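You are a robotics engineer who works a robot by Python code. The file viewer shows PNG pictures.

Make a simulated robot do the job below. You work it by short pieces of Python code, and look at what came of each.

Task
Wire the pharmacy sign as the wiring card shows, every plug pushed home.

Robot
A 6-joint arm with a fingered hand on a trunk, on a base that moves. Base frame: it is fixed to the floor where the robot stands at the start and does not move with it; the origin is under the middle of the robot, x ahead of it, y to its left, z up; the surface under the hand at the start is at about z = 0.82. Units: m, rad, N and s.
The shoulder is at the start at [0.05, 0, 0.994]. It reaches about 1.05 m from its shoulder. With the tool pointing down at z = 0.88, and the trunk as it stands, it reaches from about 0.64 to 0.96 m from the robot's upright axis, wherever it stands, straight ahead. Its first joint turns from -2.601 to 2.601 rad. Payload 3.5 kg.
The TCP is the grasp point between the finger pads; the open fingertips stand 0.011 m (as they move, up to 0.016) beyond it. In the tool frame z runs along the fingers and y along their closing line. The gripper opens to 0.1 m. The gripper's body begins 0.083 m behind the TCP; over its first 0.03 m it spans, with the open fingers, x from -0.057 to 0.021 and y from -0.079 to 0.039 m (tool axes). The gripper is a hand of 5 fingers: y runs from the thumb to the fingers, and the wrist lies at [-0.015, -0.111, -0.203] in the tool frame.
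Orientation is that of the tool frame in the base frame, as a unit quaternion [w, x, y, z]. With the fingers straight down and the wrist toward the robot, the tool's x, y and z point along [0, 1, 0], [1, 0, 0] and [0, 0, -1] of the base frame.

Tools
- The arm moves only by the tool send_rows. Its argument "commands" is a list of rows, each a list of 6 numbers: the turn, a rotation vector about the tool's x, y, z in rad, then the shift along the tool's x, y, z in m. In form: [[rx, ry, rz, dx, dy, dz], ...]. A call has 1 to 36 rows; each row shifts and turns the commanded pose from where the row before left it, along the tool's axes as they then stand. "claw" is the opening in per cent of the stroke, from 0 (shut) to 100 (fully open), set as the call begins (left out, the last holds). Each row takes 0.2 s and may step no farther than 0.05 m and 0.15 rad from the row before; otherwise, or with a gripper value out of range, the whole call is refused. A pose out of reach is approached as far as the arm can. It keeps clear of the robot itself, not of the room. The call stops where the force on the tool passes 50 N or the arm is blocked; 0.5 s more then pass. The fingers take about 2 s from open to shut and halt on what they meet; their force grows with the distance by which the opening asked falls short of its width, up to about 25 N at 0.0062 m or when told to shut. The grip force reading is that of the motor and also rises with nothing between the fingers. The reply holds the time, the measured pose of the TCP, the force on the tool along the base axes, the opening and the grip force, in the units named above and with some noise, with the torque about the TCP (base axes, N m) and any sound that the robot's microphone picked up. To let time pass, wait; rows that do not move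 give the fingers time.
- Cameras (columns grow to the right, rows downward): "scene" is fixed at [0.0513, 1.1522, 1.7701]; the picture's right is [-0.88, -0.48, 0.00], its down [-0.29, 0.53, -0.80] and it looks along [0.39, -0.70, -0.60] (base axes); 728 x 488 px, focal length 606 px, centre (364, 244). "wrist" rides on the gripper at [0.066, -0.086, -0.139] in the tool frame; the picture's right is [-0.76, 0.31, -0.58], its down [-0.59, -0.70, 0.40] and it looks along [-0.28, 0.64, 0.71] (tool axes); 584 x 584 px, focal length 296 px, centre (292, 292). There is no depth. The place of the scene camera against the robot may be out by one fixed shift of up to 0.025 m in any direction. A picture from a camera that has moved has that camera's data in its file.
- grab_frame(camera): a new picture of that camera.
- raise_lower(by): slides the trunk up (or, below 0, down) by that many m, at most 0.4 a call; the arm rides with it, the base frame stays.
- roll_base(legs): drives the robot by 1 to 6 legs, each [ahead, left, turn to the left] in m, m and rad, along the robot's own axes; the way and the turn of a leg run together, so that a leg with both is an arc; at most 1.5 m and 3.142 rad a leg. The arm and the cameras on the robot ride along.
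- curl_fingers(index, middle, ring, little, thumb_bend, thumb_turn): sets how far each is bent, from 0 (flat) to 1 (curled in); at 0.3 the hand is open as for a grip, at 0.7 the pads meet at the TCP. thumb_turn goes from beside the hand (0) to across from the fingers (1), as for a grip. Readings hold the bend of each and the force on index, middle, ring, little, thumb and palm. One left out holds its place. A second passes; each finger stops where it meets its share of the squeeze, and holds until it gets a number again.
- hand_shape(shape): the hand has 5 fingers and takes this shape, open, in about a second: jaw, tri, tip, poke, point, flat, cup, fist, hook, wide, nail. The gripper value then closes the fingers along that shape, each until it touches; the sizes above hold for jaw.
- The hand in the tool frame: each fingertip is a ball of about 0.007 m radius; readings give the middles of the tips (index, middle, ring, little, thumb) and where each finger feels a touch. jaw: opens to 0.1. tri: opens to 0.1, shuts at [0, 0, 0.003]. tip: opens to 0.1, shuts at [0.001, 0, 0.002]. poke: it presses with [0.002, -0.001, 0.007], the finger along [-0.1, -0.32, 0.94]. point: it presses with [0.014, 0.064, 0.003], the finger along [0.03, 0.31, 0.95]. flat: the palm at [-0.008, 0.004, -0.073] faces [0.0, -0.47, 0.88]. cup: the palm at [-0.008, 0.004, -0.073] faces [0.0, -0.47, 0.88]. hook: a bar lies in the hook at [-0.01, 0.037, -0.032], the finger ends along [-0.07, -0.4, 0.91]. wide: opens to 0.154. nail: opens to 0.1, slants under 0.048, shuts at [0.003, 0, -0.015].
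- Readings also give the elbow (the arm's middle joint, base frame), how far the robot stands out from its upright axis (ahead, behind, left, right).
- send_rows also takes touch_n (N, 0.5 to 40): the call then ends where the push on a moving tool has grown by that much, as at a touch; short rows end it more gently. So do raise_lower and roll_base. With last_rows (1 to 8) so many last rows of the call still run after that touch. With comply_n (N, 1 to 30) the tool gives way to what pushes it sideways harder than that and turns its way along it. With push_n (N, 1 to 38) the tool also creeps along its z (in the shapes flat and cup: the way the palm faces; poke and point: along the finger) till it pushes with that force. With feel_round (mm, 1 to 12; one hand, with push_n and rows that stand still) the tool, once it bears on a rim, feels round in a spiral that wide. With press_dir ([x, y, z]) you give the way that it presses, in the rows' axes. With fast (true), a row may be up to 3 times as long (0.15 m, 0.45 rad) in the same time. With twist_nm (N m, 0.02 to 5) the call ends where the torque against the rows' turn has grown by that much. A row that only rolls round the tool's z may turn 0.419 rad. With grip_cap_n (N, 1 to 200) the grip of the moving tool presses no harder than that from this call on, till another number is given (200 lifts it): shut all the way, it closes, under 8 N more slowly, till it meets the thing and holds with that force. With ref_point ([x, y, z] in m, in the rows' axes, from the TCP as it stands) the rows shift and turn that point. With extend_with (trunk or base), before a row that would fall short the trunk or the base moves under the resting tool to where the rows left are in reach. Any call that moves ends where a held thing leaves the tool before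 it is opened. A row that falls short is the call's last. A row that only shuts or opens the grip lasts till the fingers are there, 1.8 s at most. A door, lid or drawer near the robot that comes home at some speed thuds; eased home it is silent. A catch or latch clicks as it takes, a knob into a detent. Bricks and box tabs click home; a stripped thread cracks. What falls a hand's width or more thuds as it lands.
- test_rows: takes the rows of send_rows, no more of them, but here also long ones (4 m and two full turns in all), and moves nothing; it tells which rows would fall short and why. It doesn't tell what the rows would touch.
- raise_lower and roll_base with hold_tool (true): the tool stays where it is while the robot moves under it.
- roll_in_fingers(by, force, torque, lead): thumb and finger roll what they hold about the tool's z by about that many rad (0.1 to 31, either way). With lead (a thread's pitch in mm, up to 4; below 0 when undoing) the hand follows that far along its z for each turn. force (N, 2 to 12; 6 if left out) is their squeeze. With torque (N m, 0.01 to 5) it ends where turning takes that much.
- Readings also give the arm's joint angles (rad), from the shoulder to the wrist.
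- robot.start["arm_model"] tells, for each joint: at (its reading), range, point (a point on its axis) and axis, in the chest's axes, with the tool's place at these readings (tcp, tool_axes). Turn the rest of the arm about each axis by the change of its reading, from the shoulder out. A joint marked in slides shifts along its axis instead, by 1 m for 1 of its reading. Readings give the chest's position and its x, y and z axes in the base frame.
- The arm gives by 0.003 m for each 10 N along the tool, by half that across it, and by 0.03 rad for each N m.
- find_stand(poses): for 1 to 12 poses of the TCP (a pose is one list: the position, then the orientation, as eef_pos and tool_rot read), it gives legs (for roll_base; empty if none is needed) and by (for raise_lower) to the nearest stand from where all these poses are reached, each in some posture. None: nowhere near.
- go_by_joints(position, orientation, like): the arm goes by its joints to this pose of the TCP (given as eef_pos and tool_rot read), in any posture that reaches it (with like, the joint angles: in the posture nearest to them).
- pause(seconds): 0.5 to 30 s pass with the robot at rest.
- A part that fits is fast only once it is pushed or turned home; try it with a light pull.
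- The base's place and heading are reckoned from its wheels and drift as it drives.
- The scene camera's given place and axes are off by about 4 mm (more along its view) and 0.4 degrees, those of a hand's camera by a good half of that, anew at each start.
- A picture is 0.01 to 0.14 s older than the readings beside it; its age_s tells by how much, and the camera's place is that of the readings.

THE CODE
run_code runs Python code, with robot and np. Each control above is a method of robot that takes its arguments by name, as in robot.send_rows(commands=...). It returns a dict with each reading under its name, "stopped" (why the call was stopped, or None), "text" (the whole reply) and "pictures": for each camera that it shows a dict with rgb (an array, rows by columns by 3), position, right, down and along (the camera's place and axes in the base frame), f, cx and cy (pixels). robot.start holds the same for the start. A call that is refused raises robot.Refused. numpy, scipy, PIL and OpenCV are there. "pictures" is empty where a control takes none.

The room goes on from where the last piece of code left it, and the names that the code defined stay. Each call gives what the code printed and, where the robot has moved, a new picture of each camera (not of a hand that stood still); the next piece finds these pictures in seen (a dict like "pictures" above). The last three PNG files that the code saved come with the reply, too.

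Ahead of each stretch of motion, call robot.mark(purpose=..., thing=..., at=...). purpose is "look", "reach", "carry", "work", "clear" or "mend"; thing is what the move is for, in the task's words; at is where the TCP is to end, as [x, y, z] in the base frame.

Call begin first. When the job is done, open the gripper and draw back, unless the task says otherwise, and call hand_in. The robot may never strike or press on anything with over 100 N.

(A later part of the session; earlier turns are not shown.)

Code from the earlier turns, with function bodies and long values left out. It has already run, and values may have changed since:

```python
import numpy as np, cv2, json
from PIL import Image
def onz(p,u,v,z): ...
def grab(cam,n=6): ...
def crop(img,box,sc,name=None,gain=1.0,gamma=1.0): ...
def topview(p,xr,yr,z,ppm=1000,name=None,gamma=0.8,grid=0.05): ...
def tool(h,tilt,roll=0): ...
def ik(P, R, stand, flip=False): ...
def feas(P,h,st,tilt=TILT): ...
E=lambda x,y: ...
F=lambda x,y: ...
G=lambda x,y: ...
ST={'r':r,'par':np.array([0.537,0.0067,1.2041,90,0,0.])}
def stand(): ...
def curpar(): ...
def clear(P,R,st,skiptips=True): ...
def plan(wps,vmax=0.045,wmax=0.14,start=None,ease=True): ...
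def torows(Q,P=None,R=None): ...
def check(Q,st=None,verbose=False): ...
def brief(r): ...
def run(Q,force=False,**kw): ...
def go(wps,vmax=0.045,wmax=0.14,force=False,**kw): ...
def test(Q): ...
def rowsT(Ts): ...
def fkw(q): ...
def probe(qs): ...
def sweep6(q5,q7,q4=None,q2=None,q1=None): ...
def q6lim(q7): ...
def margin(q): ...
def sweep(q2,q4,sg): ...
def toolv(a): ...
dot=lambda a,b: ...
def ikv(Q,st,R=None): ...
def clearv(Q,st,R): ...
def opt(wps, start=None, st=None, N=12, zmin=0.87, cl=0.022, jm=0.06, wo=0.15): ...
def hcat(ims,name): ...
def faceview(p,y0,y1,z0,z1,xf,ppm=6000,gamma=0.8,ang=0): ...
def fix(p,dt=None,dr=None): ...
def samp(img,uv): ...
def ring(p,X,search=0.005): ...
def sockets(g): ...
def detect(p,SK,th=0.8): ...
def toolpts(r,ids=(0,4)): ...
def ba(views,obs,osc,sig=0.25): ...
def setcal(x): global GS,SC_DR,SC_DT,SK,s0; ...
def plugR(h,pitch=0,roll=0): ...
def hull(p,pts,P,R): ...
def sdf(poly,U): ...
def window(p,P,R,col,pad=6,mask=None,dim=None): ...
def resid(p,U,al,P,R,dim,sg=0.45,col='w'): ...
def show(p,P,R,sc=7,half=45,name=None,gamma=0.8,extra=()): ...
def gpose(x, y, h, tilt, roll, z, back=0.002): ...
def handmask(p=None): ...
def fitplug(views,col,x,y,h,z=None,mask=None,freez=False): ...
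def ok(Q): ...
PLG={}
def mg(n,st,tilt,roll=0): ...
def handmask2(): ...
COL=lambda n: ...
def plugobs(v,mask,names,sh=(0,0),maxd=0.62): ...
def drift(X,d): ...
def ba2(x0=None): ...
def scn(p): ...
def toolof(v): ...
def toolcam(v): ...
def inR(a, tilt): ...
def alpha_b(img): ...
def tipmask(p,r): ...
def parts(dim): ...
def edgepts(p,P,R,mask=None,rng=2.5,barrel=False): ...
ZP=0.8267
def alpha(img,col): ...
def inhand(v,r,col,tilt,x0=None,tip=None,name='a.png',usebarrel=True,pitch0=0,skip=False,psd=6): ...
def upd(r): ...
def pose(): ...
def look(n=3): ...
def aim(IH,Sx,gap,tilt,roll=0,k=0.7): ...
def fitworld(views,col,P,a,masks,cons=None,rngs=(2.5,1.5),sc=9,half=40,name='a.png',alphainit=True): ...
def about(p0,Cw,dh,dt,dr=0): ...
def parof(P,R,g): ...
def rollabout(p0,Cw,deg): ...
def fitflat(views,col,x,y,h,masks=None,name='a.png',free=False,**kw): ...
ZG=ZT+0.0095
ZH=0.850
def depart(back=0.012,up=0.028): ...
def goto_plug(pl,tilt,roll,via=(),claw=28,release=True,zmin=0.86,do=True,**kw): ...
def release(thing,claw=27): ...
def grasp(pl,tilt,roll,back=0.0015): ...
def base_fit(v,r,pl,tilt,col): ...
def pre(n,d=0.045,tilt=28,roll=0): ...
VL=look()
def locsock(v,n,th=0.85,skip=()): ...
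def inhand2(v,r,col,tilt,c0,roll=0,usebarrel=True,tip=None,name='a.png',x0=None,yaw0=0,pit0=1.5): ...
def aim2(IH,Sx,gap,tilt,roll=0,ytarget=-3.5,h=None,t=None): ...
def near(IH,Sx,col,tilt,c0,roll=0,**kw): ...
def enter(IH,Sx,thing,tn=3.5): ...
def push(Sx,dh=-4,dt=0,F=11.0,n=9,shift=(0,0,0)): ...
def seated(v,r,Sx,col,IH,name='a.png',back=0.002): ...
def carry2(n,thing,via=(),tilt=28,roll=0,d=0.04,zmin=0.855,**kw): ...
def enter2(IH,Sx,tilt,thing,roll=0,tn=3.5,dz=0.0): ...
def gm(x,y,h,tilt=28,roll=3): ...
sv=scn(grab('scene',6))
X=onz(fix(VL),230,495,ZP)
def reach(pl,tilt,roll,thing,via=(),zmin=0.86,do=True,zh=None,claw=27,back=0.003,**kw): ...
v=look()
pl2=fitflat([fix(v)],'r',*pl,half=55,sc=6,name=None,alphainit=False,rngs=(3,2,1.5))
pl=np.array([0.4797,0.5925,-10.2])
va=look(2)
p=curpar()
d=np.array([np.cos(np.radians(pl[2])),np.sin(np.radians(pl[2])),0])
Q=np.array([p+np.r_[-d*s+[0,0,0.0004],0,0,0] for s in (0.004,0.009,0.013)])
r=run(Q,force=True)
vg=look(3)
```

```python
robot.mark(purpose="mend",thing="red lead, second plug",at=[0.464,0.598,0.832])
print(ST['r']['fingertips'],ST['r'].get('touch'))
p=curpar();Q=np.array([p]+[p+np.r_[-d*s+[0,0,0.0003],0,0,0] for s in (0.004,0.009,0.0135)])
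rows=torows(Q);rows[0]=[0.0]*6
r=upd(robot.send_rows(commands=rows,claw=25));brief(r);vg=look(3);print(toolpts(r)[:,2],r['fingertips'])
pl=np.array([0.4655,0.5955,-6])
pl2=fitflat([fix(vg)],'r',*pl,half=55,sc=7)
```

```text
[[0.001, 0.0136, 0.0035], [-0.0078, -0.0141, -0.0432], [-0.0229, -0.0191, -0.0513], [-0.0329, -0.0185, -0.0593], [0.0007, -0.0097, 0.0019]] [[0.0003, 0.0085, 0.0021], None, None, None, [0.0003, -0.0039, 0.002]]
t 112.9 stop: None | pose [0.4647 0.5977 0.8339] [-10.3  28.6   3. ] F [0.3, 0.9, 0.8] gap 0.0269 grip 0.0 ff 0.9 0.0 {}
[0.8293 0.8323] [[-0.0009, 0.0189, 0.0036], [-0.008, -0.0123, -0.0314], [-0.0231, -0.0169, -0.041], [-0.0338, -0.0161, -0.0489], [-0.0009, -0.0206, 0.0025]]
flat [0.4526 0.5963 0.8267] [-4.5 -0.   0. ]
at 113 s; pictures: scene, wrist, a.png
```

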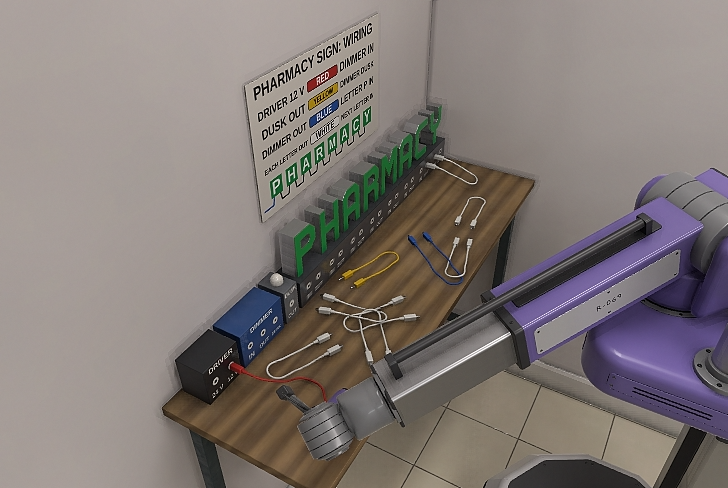

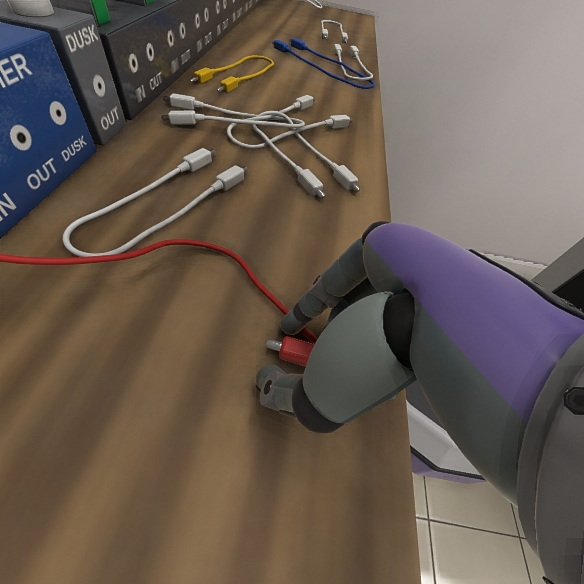

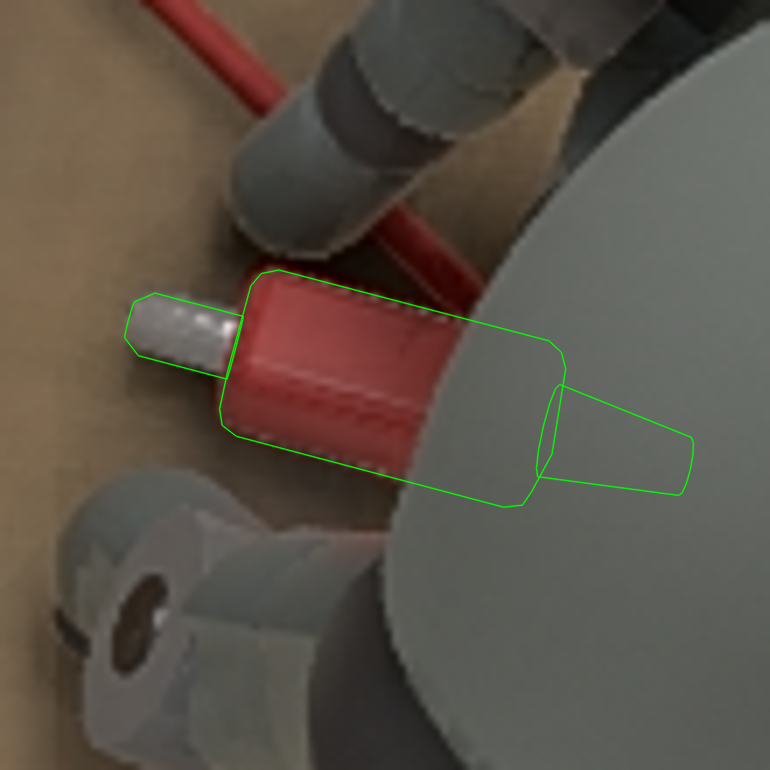

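```python
p=curpar();p1=p+np.r_[-d*0.003+[0,-0.001,-0.001],0,0,0]
r=run(np.array([(p+p1)/2,p1,p1,p1,p1,p1,p1]),force=True,claw=0);print(r.get('touch'));va=look(2)
if r['grasp_force']>5:
    p=curpar()
    Q=plan([p+[0.008,0.008,0.004,3,0,0],p+[0.065,0.045,0.004,26,0,0],p+[0.075,0.05,0.0005,30,0,0]],vmax=0.025)
    r=run(Q,force=True);vg=look(3)
    hcat([crop(q['rgb'],(200,250,380,430),4,gamma=0.8) for q in (va,vg)],'a.png')
```

```text
rows 7 margin 0.084 joint 6 row 1 clear (0.0136, 'table', 5) row 1 max joint step 0.00
t 114.7 stop: None | pose [0.4608 0.5966 0.8318] [-10.7  28.6   3.1] F [0.3, -0.3, -0.1] gap 0.0017 grip 15.7 ff 0.0 0.0 {'mean force': [-0.24, 0.5, 1.49]}
None
rows 6 margin 0.125 joint 6 row 0 clear (0.0155, 'table', 5) row 5 max joint step 0.09
t 115.7 stop: stopped in row 1: the held thing left the tool; the commanded pose is now the measured one | pose [0.4608 0.5963 0.8317] [-10.7  28.6   3. ] F [0.8, 0.1, 0.1] gap 0.0001 grip 25.8 ff 0.0 0.0 {}
at 116 s; pictures: scene, wrist, a.png
```

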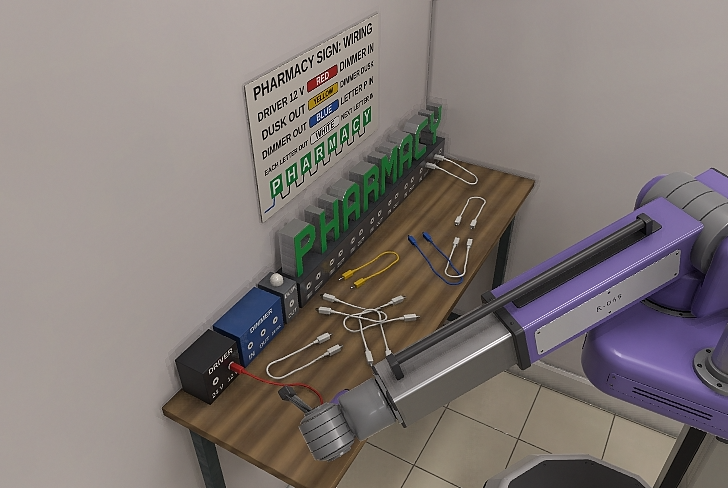

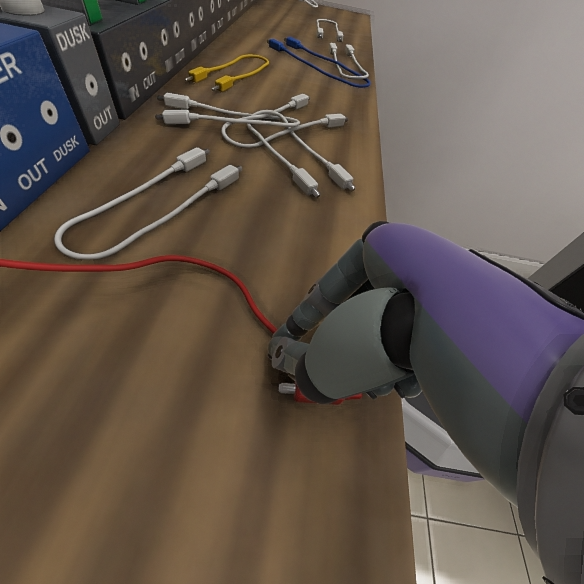

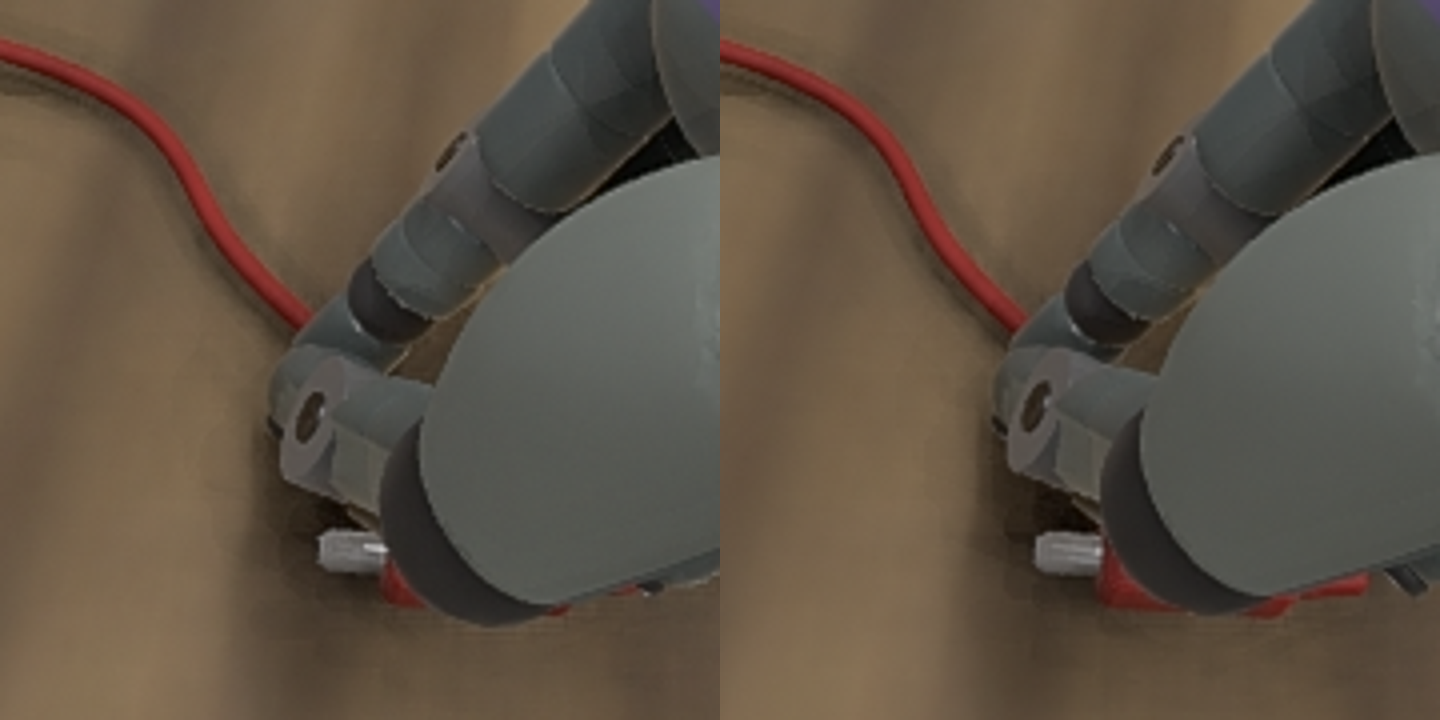

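```python
p_=fix(vg);t1=onz(p_,279.5,388,ZP);t2=onz(p_,296,389,ZP);t3=onz(p_,361,396,ZP);print(t1,t2,t3)
h_=np.degrees(np.arctan2(*(t1-t3)[[1,0]]));c_=t1-0.0233*np.array([np.cos(np.radians(h_)),np.sin(np.radians(h_)),0]);print(h_,c_)
pl=np.array([c_[0],c_[1],h_])
p=curpar();g=gpose(*pl,28,3,0.862,0.012)
Q=plan([p+[0,0.002,0.018,0,0,0],g],vmax=0.02)
robot.mark(purpose="mend",thing="red lead, second plug",at=[float(k) for k in g[:3]])
if check(Q) and ok(Q):
    r=run(Q,claw=28);v=look();topview(fix(v),(0.385,0.52),(0.555,0.69),0.825,6000,'a.png',grid=0.01)
```

```text
[0.4609 0.6177 0.8267] [0.4517 0.6166 0.8267] [0.4147 0.6141 0.8267]
4.495503482813856 [0.4377 0.6159 0.8267]
rows 5 margin 0.090 joint 6 row 0 clear (0.0252, 'table', 5) row 0 max joint step 0.06
rows 5 margin 0.090 joint 6 row 0 clear (0.0252, 'table', 5) row 0 max joint step 0.06
t 117.2 stop: None | pose [0.4242 0.6158 0.8643] [ 4.4 28.3  3. ] F [0.3, 0.8, -0.1] gap 0.0262 grip 0.0 ff 0.0 0.0 {}
at 117 s; pictures: scene, wrist, a.png
```

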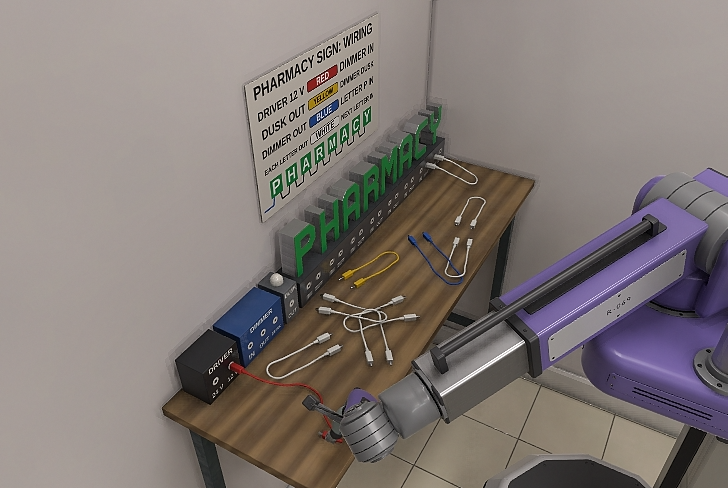

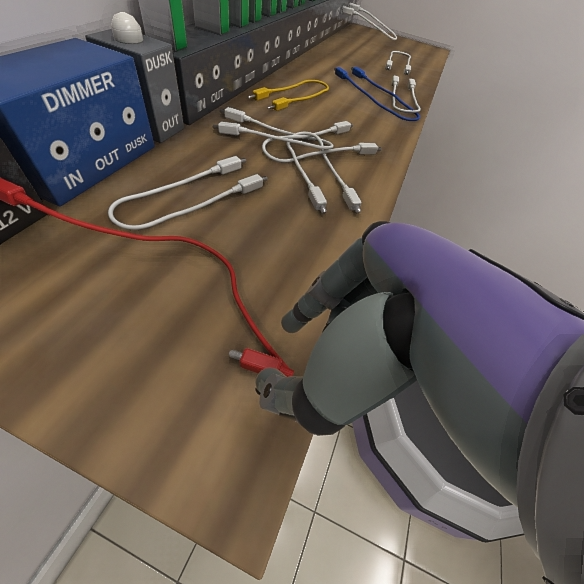

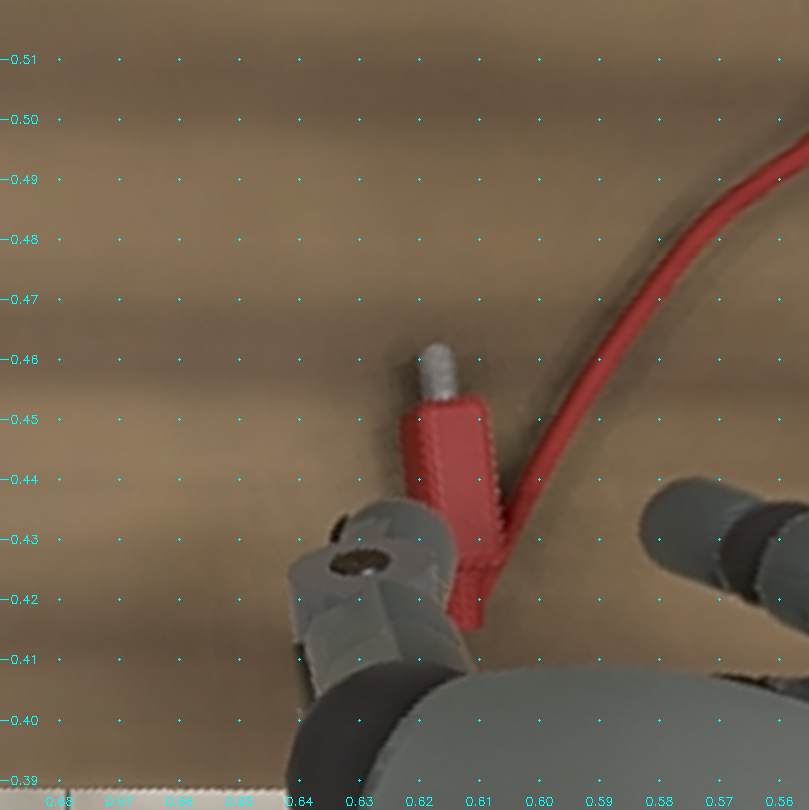

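```python
pl=np.array([0.4392,0.6152,6.0])
im=show(fix(v),np.r_[pl[:2],ZP],plugR(pl[2]),sc=6,half=45)
yoff=np.array([np.sin(np.radians(pl[2])),-np.cos(np.radians(pl[2])),0])*0.002
Q=np.array([gpose(*pl,28,3,z,0.0045)+np.r_[yoff,0,0,0] for z in (0.848,0.840,0.835,0.8315,0.829,0.827)])
r=run(Q,touch_n=2.0,force=True);print(toolpts(r)[:,2]);va=look(2)
hcat([im,show(fix(va),np.r_[pl[:2],ZP],plugR(pl[2]),sc=6,half=55)],'a.png');
```

```text
rows 6 margin 0.240 joint 6 row 5 clear (0.0133, 'table', 5) row 5 max joint step 0.01
t 119.7 stop: stopped in row 6: the force on the tool changed by as much as was asked; the commanded pose now lies on the row's line, as far along as the tool got | pose [0.4338 0.6133 0.8311] [ 5.9 28.1  2.9] F [0.3, 0.1, 0.2] gap 0.0262 grip 0.1 ff 0.6 0.0 {}
[0.8268 0.8302]
at 120 s; pictures: scene, wrist, a.png
```

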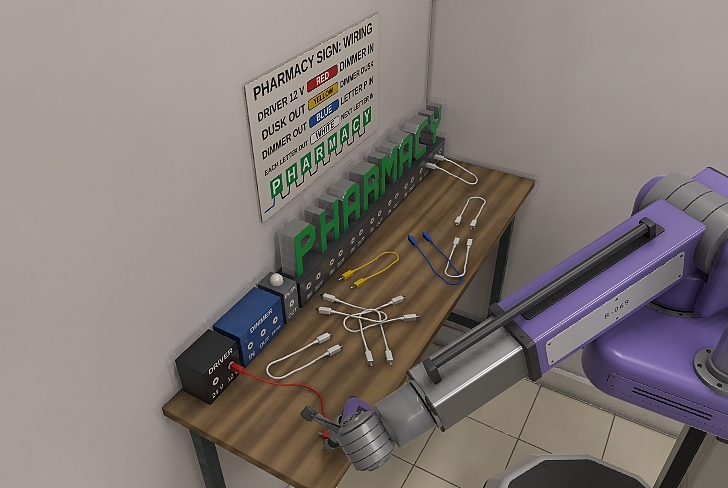

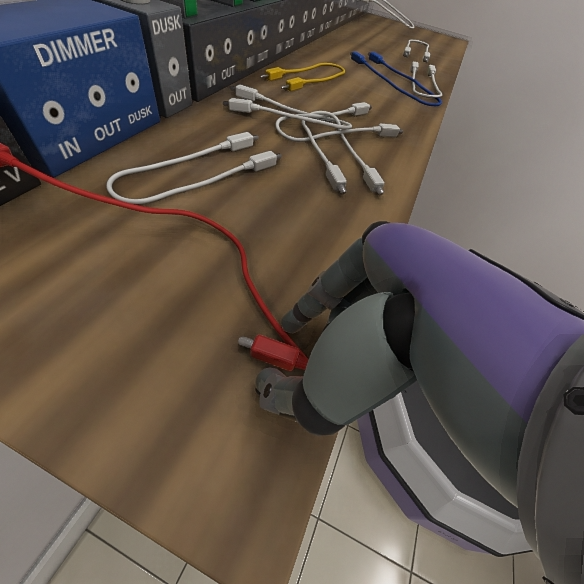

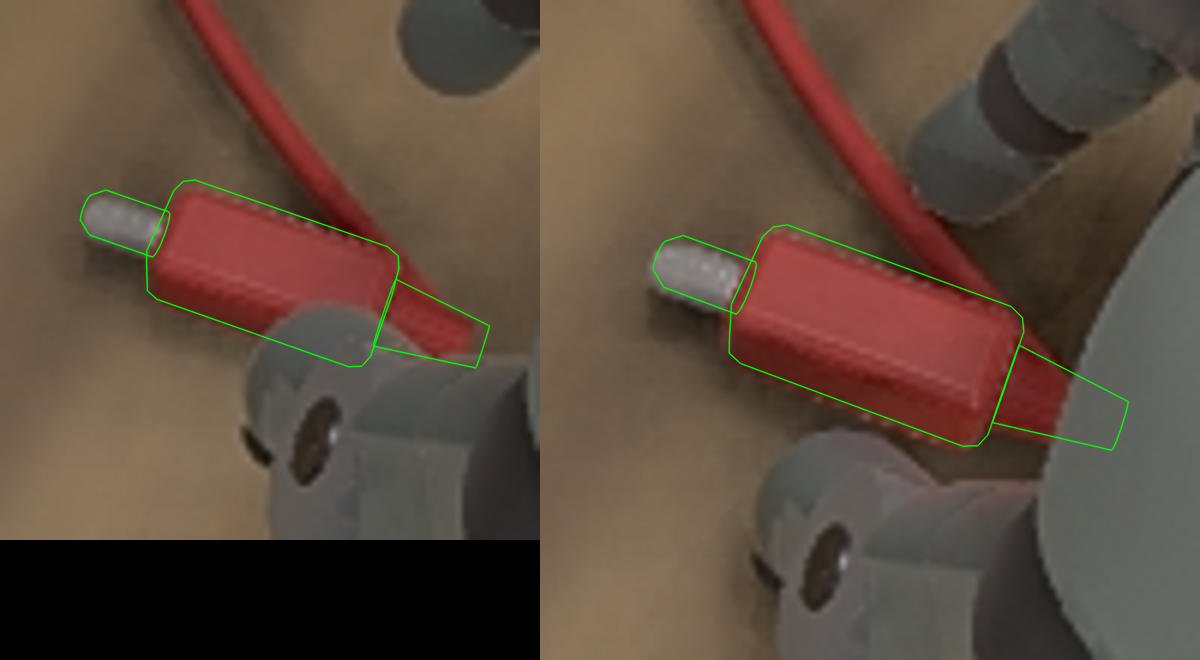

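```python
r=upd(robot.send_rows(commands=[[0.0]*6],claw=0,grip_cap_n=10));brief(r);print(r.get('touch'),r['fingertips'][0],r['fingertips'][4]);v=look(3)
show(fix(v),np.r_[pl[:2],ZP],plugR(pl[2]),sc=8,half=55,name='a.png');
```

```text
t 121.8 stop: None | pose [0.4337 0.6132 0.8311] [ 5.9 28.1  2.9] F [0.1, -0.2, 1.1] gap 0.0076 grip 9.6 ff 8.1 8.8 {'mean force': [0.06, -0.05, 0.24]}
[[0.0004, 0.0093, 0.0037], None, None, None, [0.0001, -0.0022, 0.0014]] [0.0015, 0.0127, 0.0026] [-0.0001, -0.0082, 0.0035]
at 122 s; pictures: scene, wrist, a.png
```

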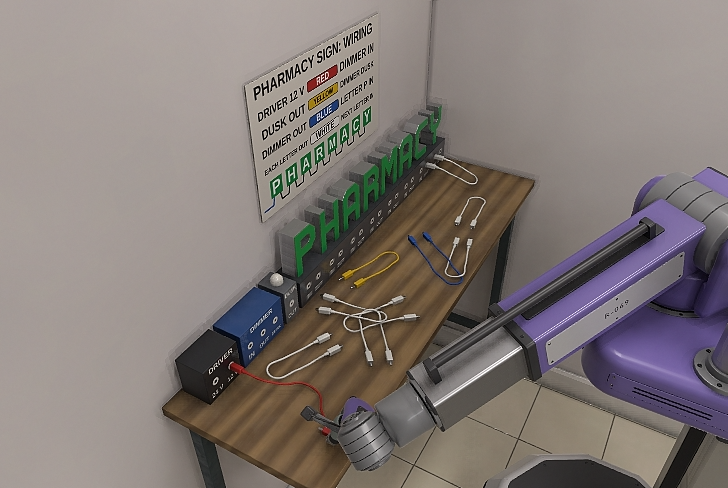

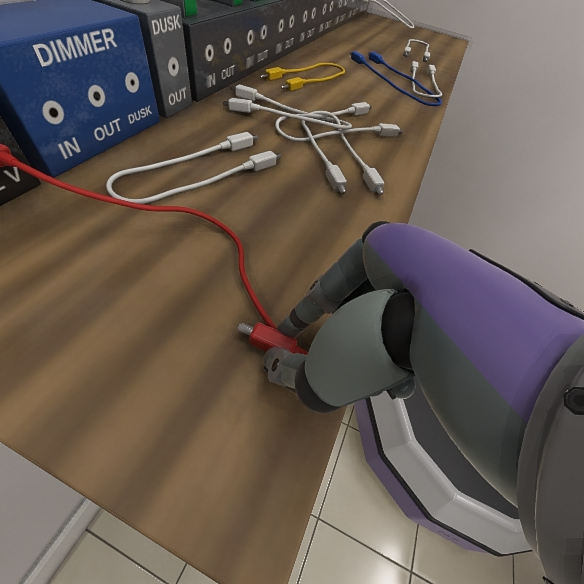

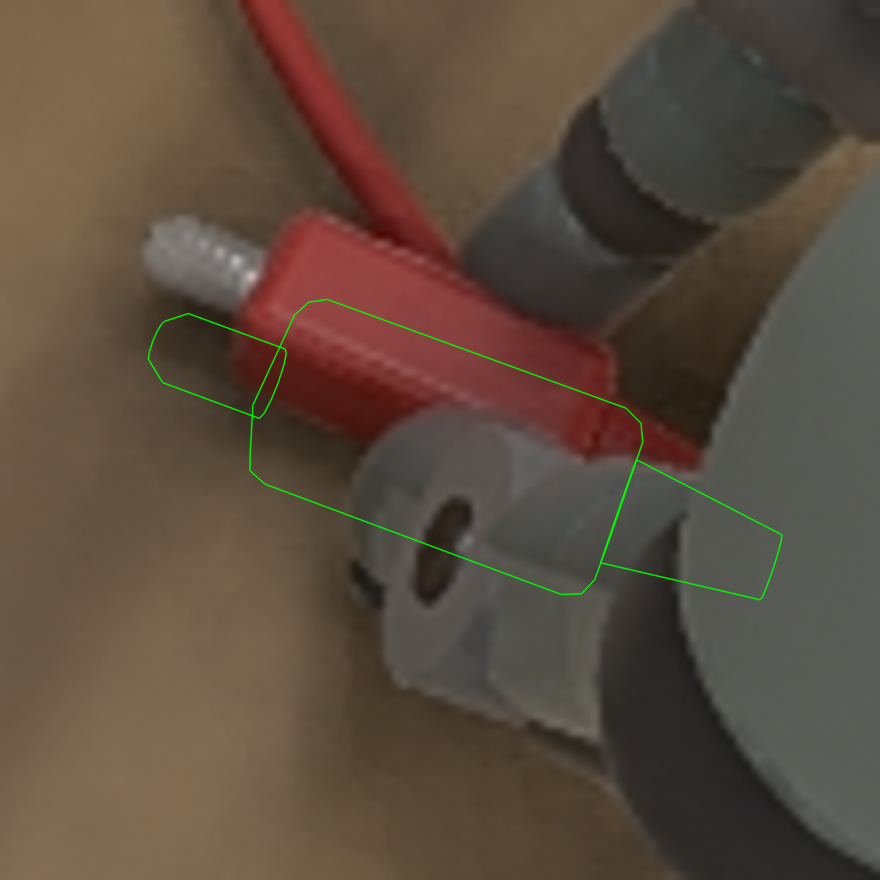

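```python
c0=np.array([0.0035,0.0035,0.0055])
p=curpar();a=p.copy();a[2]+=0.02;g=pre('dIN',0.045)
Q=plan([a,(0.48,0.60,0.895,4,28,2),(0.55,0.565,0.892,1,28,1),g],vmax=0.035)
robot.mark(purpose="carry",thing="red lead, second plug",at=[float(k) for k in pre('dIN',0.0)[:3]])
if check(Q) and ok(Q):
    r=run(Q,grip_cap_n=200);v=look(4);print(r.get('touch'))
    Sx=locsock(v,'dIN');IH=inhand2(v,r,'r',28,c0,pit0=4)
```

```text
rows 8 margin 0.264 joint 6 row 0 clear (0.037, 'table', 5) row 0 max joint step 0.05
rows 8 margin 0.264 joint 6 row 0 clear (0.037, 'table', 5) row 0 max joint step 0.05
t 124.1 stop: None | pose [0.6024 0.5385 0.8662] [-0.4 27.7  0.2] F [-0.7, 0.5, -0.5] gap 0.0047 grip 24.7 ff 24.4 24.6 {}
[[-0.0001, 0.0089, 0.0025], None, None, None, [-0.0058, -0.0012, 0.0011]]
socket dIN offset mm [-1.5  0.5 -0.6] {'dIN': 0.95, 'dOUT': 0.95, 'dDUSK': 0.97, 'duskOUT': 0.92} rms 0.54
in hand c [-26.2   6.5   5.5] ypr [ 4.9  3.8 -4.5] contacts [[22.3, -5.3, 13.1], [17.4, 5.3, 12.8]] tip [-5.1  4.5 15. ]
at 127 s; pictures: scene, wrist, a.png
```

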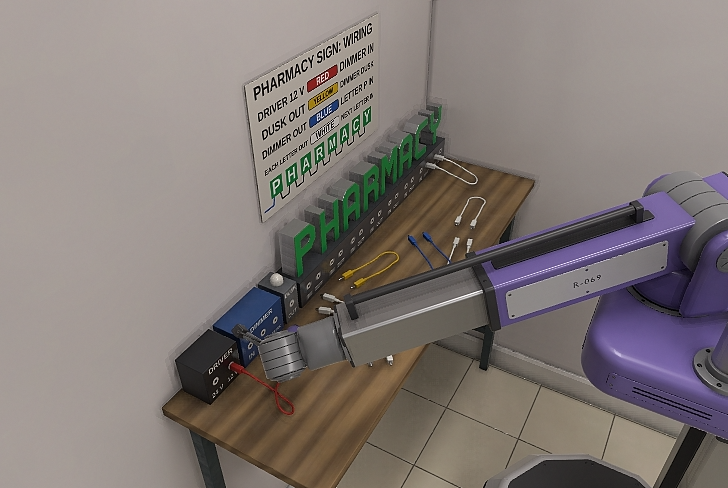

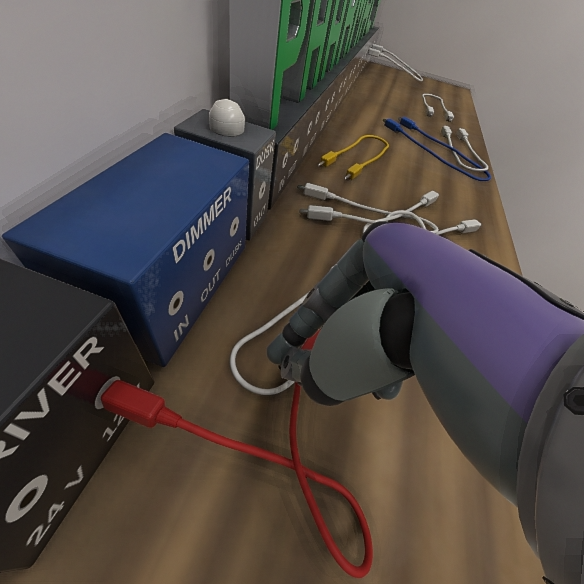

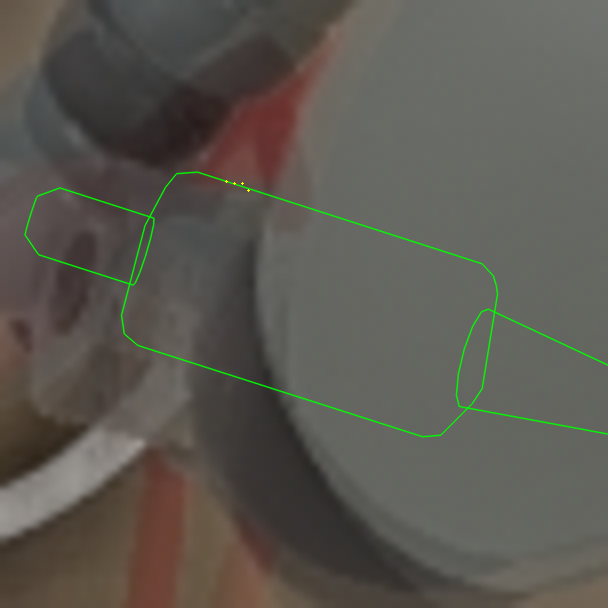

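```python
v=look(4);sv=scn(grab('scene',6))
hcat([crop(v['rgb'],(210,270,410,470),4,gamma=0.7),crop(sv['rgb'],(220,310,340,430),6.6,gamma=0.7)],'a.png')
print(onz(fix(v),310,343,ZP),onz(fix(v),297,392,0.823))
```

```text
[0.5873 0.5053 0.8267] [0.5855 0.5431 0.823 ]
at 135 s; pictures: a.png
```

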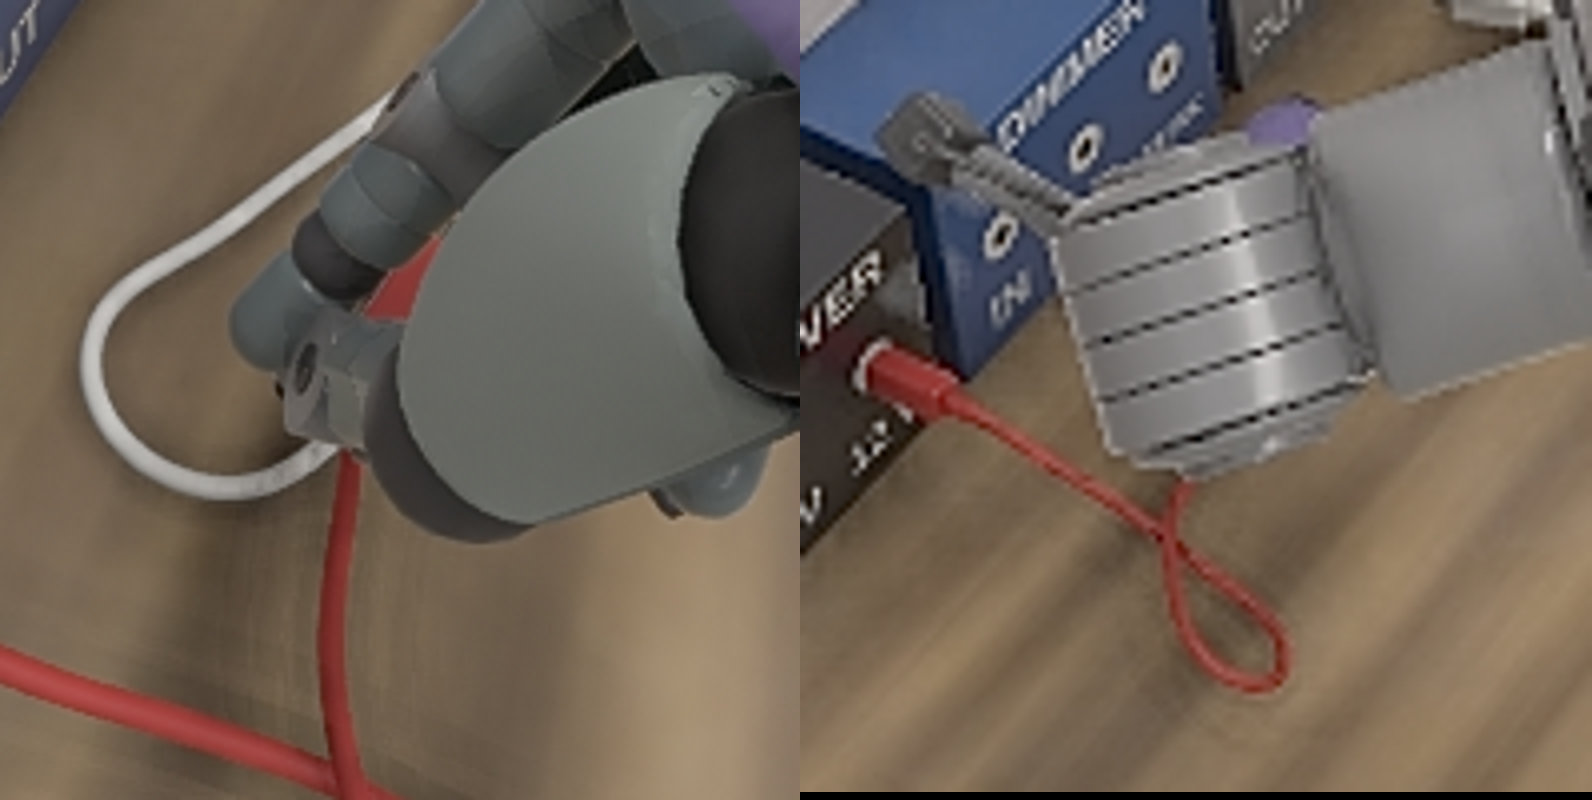

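```python
PLG['WB1']=fitflat([fix(va),fix(VL)],'w',*PLG['WB1'],name=None);PLG['WB2']=fitflat([fix(va),fix(VL)],'w',*PLG['WB2'],name=None)
def gm(x,y,h,tilt=28,roll=3):
    g=np.array([gpose(x,y,h,tilt,roll,z) for z in (0.83,0.85)]);q=ikv(g,stand());m=[margin(k) for k in q];c=clearv(g,stand(),toolv(g[:,3:]))[:,2:].min()
    return '%5.2f %5.2f/%d c%.3f'%(m[0][0],m[1][0],m[1][1],c)
for tl in (28,24,20):
    print(tl,[(ro,gm(*PLG['WB1'],tl,ro)) for ro in (3,5,7)])
for tl in (24,22,20,18):
    for ro in (0,10):
        g=pre('Cin',-0.0094,tl,ro);g[3]=-7;print(tl,ro,clear(g[:3],tool(*g[3:]),stand()))
print([(h,gm(0.587,0.505,h,15,5)) for h in (240,255,270,285)])
```

```text
flat [0.5428 0.4338 0.8269] [244.6  -0.1  -0. ]
flat [0.5801 0.415  0.827 ] [245.   -0.1  -0.1]
28 [(3, '-0.03 -0.05/5 c0.013'), (5, '-0.00 -0.03/5 c0.015'), (7, ' 0.02 -0.01/5 c0.015')]
24 [(3, ' 0.01 -0.01/5 c0.019'), (5, ' 0.03  0.01/5 c0.019'), (7, ' 0.06  0.03/5 c0.018')]
20 [(3, ' 0.05  0.02/5 c0.022'), (5, ' 0.07  0.05/5 c0.021'), (7, ' 0.10  0.07/5 c0.021')]
24 0 (0.0056, 'letters', 12)
24 10 (0.0172, 'letters', 12)
22 0 (0.0021, 'letters', 12)
22 10 (0.0147, 'letters', 12)
20 0 (-0.0006, 'letters', 12)
20 10 (0.0127, 'letters', 12)
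18 0 (-0.0021, 'letters', 12)
18 10 (0.0113, 'letters', 12)
[(240, ' 0.07  0.09/3 c-0.006'), (255, ' 0.04  0.06/5 c0.001'), (270, ' 0.05  0.03/5 c0.016'), (285, ' 0.06  0.03/5 c0.025')]
at 135 s; pictures: none, as the robot has not moved
```

```python
p=curpar();a=p+[-0.01,0,0.02,0,0,0]
g=gpose(*PLG['WB1'],22,5,0.848,0.002);g2=g+[0,0,0.012,-6,0,1]
Q=np.vstack([a,opt([(0.565,0.49,0.895,110,20,5),g2],start=a,zmin=0.858,jm=0.03,N=16),g])
if check(Q) and ok(Q):
    robot.mark(purpose="reach",thing="white lead for A OUT to C IN, first plug",at=[float(k) for k in gpose(*PLG['WB1'],22,5,ZG)[:3]])
    r=run(Q,force=True,claw=28);v=look();sv=scn(grab('scene',4));print(r['fingertips'])
    pl=fitflat([fix(v)],'w',*PLG['WB1'],half=55,sc=6)
```

```text
rows 34 margin 0.029 joint 2 row 27 clear (0.028, 'back', 13) row 32 max joint step 0.25
rows 34 margin 0.029 joint 2 row 27 clear (0.028, 'back', 13) row 32 max joint step 0.25
t 141.8 stop: None | pose [0.5454 0.4359 0.8509] [244.9  22.1   5.1] F [-0.1, -0.4, -0.3] gap 0.0303 grip 0.0 ff 0.0 0.1 {}
[[0.0002, 0.0201, 0.0043], [-0.0095, -0.0114, -0.0315], [-0.0228, -0.0153, -0.0414], [-0.0329, -0.0156, -0.0494], [0.0007, -0.0221, 0.002]]
flat [0.5424 0.4314 0.8267] [244.1  -0.   -0. ]
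at 142 s; pictures: scene, wrist, a.png
```

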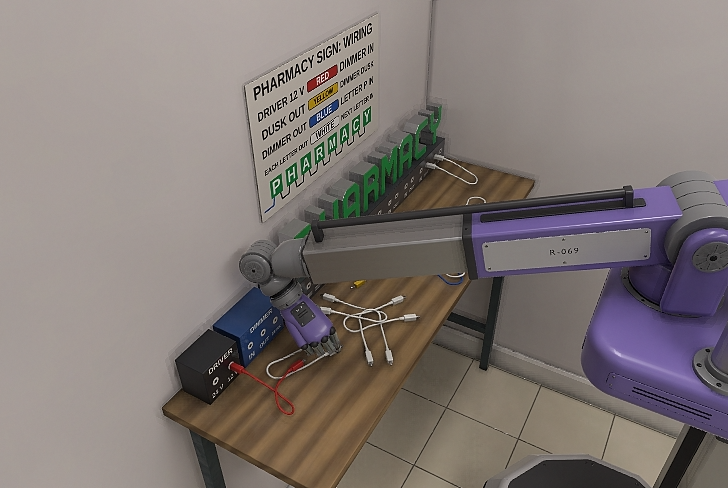

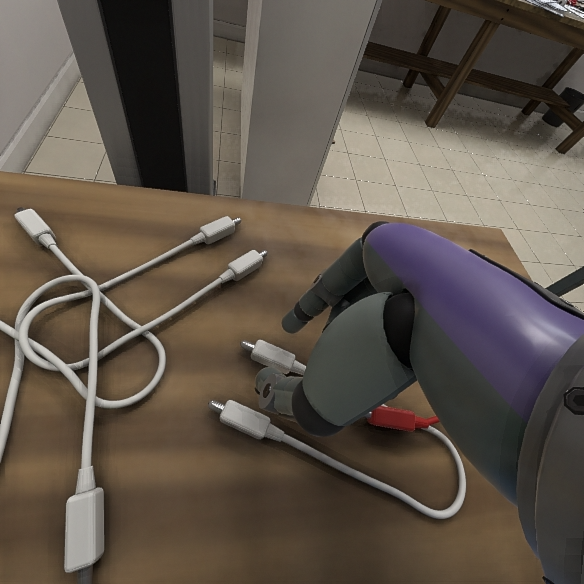

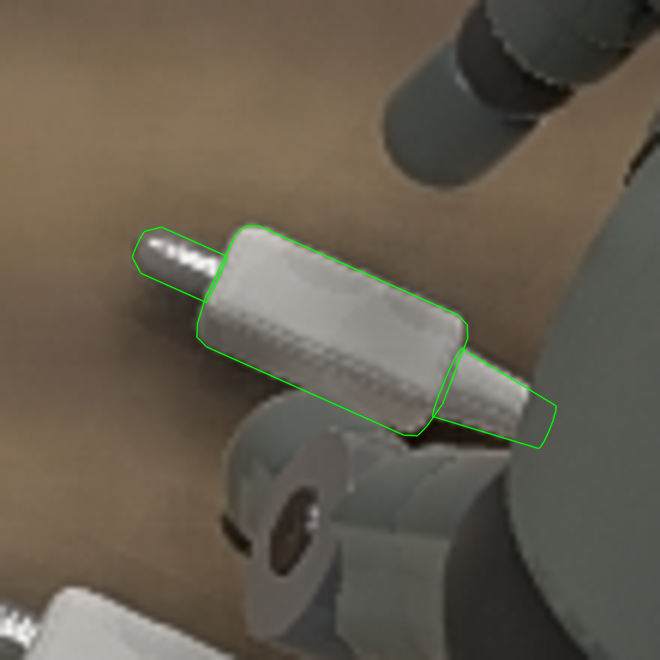

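```python
def held(r):
    t=r.get('touch');return bool(t and t[0] and t[4] and 0.0095<np.linalg.norm(np.subtract(t[0],t[4]))<0.0145 and r['finger forces'][0]>4)
r,vg=grasp(pl,22,5,0.002);v=look();assert held(r);c0,im0=base_fit(v,r,pl,22,'w');Image.fromarray(im0).save('a.png')
p=curpar();a=p.copy();a[2]+=0.016
Q=np.vstack([a,opt([(0.55,0.44,0.90,150,16,5),(0.56,0.44,1.02,100,20,2),(0.565,0.42,1.14,65,22,0)],start=a,zmin=a[2],jm=0.03,N=16)]);check(Q,verbose=True);ok(Q)
```

```text
rows 5 margin 0.042 joint 5 row 0 clear (0.017, 'table', 5) row 4 max joint step 0.01
t 143.6 stop: stopped in row 5: the force on the tool changed by as much as was asked; the commanded pose now lies on the row's line, as far along as the tool got | pose [0.5452 0.4357 0.8325] [243.8  21.8   5.4] F [0.1, -0.4, 0.3] gap 0.0302 grip 0.0 ff 0.7 0.1 {}
tips [0.8267 0.833 ]
t 145.5 stop: None | pose [0.5452 0.4356 0.8323] [243.8  21.8   5.4] F [0.0, 0.6, -0.2] gap 0.0029 grip 26.0 ff 24.1 24.4 {'mean force': [-0.04, -0.12, 0.14]}
[[0.0011, 0.0057, 0.0013], None, None, None, [-0.0021, -0.0063, 0.0023]] [0.0019, 0.0091, 0.002] [-0.0038, -0.0096, 0.0014]
on table: c(tool) [-1.2  1.7  7.6] dyaw 17.7 roll -22.0 pinch in plug [-1.  -0.5  6.1]
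rows 25 margin 0.016 joint 3 row 24 clear (0.0301, 'back', 13) row 0 max joint step 0.20
[  0.545   0.435   0.851 243.925  21.841   5.427] [-0.35  1.34  0.    0.27  0.19 -1.97 -2.18] (0.0301, 'back', 13)
[  0.544   0.435   0.853 239.262  20.358   5.452] [-0.33  1.35  0.    0.26  0.24 -1.94 -2.12] (0.0304, 'back', 13)
[  0.544   0.436   0.856 231.455  18.042   5.501] [-0.3   1.35  0.    0.25  0.32 -1.89 -2.03] (0.0337, 'back', 13)
[  0.543   0.437   0.858 223.611  15.909   5.562] [-0.28  1.35  0.    0.24  0.38 -1.82 -1.94] (0.0402, 'back', 13)
[  0.543   0.438   0.859 215.724  14.028   5.624] [-0.26  1.36  0.    0.22  0.44 -1.75 -1.85] (0.0334, 'letters', 13)
[  0.543   0.438   0.86  207.796  12.478   5.681] [-0.24  1.35  0.    0.21  0.49 -1.68 -1.76] (0.0319, 'letters', 13)
[  0.544   0.439   0.862 199.837  11.39    5.721] [-0.23  1.35  0.    0.19  0.52 -1.61 -1.67] (0.036, 'letters', 13)
[  0.545   0.44    0.865 191.874  10.833   5.739] [-0.21  1.36  0.    0.18  0.55 -1.54 -1.56] (0.044, 'letters', 13)
[  0.546   0.44    0.87  183.938  10.753   5.739] [-0.2   1.36  0.    0.17  0.57 -1.47 -1.46] (0.0538, 'letters', 13)
[  0.547   0.441   0.875 176.015  10.807   5.736] [-0.2   1.36  0.    0.16  0.58 -1.41 -1.34] (0.0611, 'boxes', 6)
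[  0.549   0.441   0.881 168.123  11.111   5.727] [-0.19  1.37  0.    0.14  0.59 -1.34 -1.23] (0.0578, 'boxes', 6)
[  0.551   0.442   0.888 160.244  11.507   5.719] [-0.19  1.38  0.    0.13  0.59 -1.28 -1.11] (0.0554, 'boxes', 6)
[  0.553   0.442   0.895 152.369  11.932   5.712] [-0.19  1.38  0.    0.12  0.58 -1.22 -0.98] (0.0544, 'boxes', 6)
[  0.555   0.442   0.905 144.519  12.504   5.655] [-0.19  1.39  0.    0.11  0.56 -1.16 -0.85] (0.0555, 'boxes', 6)
[  0.558   0.443   0.919 136.713  13.315   5.415] [-0.19  1.41  0.    0.09  0.53 -1.11 -0.7 ] (0.0599, 'boxes', 6)
[  0.561   0.443   0.937 128.957  14.351   5.013] [-0.2   1.44  0.    0.08  0.5  -1.07 -0.55] (0.0695, 'boxes', 6)
[  0.564   0.443   0.958 121.215  15.467   4.528] [-0.2   1.47  0.    0.07  0.46 -1.03 -0.39] (0.0814, 'dome', 6)
[  0.567   0.444   0.981 113.464  16.575   4.   ] [-0.21  1.51  0.    0.06  0.4  -1.   -0.22] (0.0849, 'letters', 6)
[  0.569   0.444   1.004 105.685  17.588   3.472] [-0.23  1.55  0.    0.04  0.33 -0.97 -0.04] (0.0886, 'letters', 6)
[ 0.571  0.444  1.027 97.862 18.424  2.985] [-0.25  1.59  0.    0.03  0.23 -0.96  0.16] (0.0989, 'letters', 6)
[ 0.572  0.441  1.052 90.027 19.204  2.462] [-0.27  1.63  0.    0.02  0.12 -0.97  0.36] (0.1147, 'letters', 6)
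[ 0.571  0.437  1.078 82.191 19.994  1.857] [-0.29  1.68  0.    0.02  0.01 -0.99  0.55] (0.1314, 'letters', 5)
[ 0.57   0.43   1.106 74.365 20.844  1.121] [-0.32  1.73  0.    0.01 -0.11 -1.03  0.74] (0.1406, 'back', 2)
[ 0.567  0.423  1.128 68.119 21.599  0.402] [-0.34  1.78  0.    0.01 -0.2  -1.08  0.88] (0.1454, 'back', 2)
[ 0.565  0.42   1.14  65.    22.     0.   ] [-0.35  1.8   0.    0.   -0.24 -1.1   0.94] (0.1484, 'back', 2)
at 146 s; pictures: scene, wrist, a.png
```

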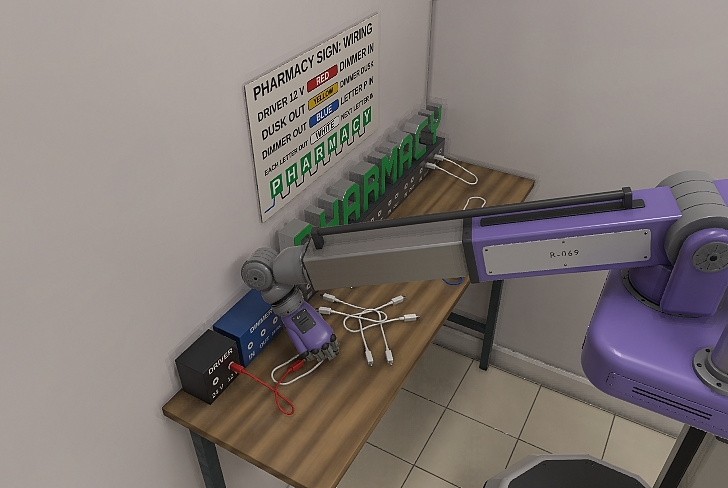

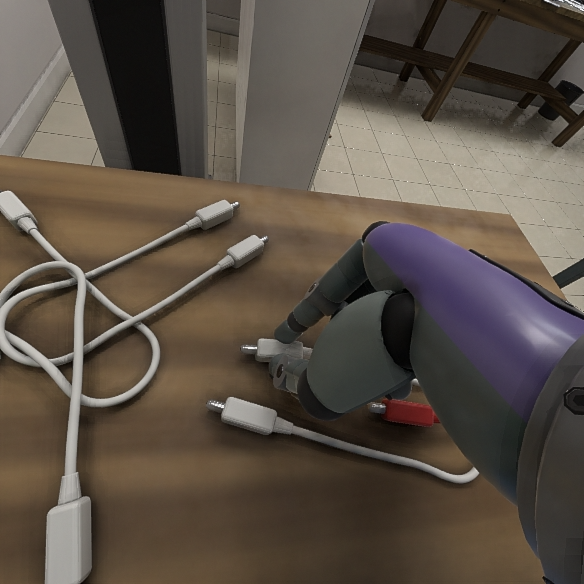

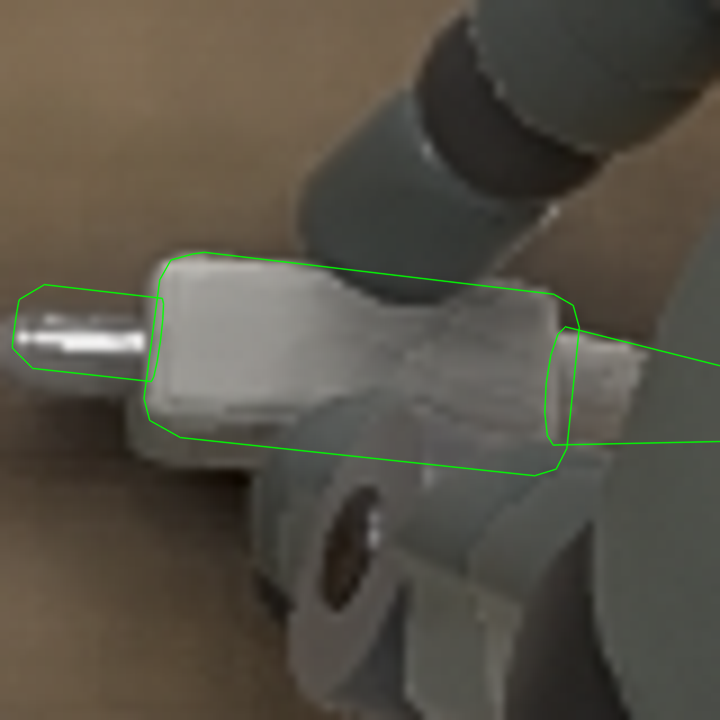

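```python
r=upd(robot.send_rows(commands=[[0.0]*6],claw=0,grip_cap_n=11));brief(r);print(r.get('touch'),r['fingertips'][0],r['fingertips'][4]);v=look(3)
c0,im0=base_fit(v,r,pl,22,'w');Image.fromarray(im0).save('a.png')
```

```text
t 146.3 stop: None | pose [0.5452 0.4356 0.8322] [243.8  21.8   5.4] F [1.0, 1.0, 0.1] gap 0.0065 grip 11.9 ff 13.2 13.2 {'mean force': [0.11, 0.21, 0.01]}
[[0.0052, 0.0067, 0.0032], None, None, None, [0.0014, -0.0048, 0.002]] [0.0055, 0.0108, 0.0035] [0.0014, -0.0098, 0.003]
on table: c(tool) [3.2 4.4 9. ] dyaw -13.7 roll -21.7 pinch in plug [-2.9 -0.2  6.7]
at 147 s; pictures: scene, wrist, a.png
```

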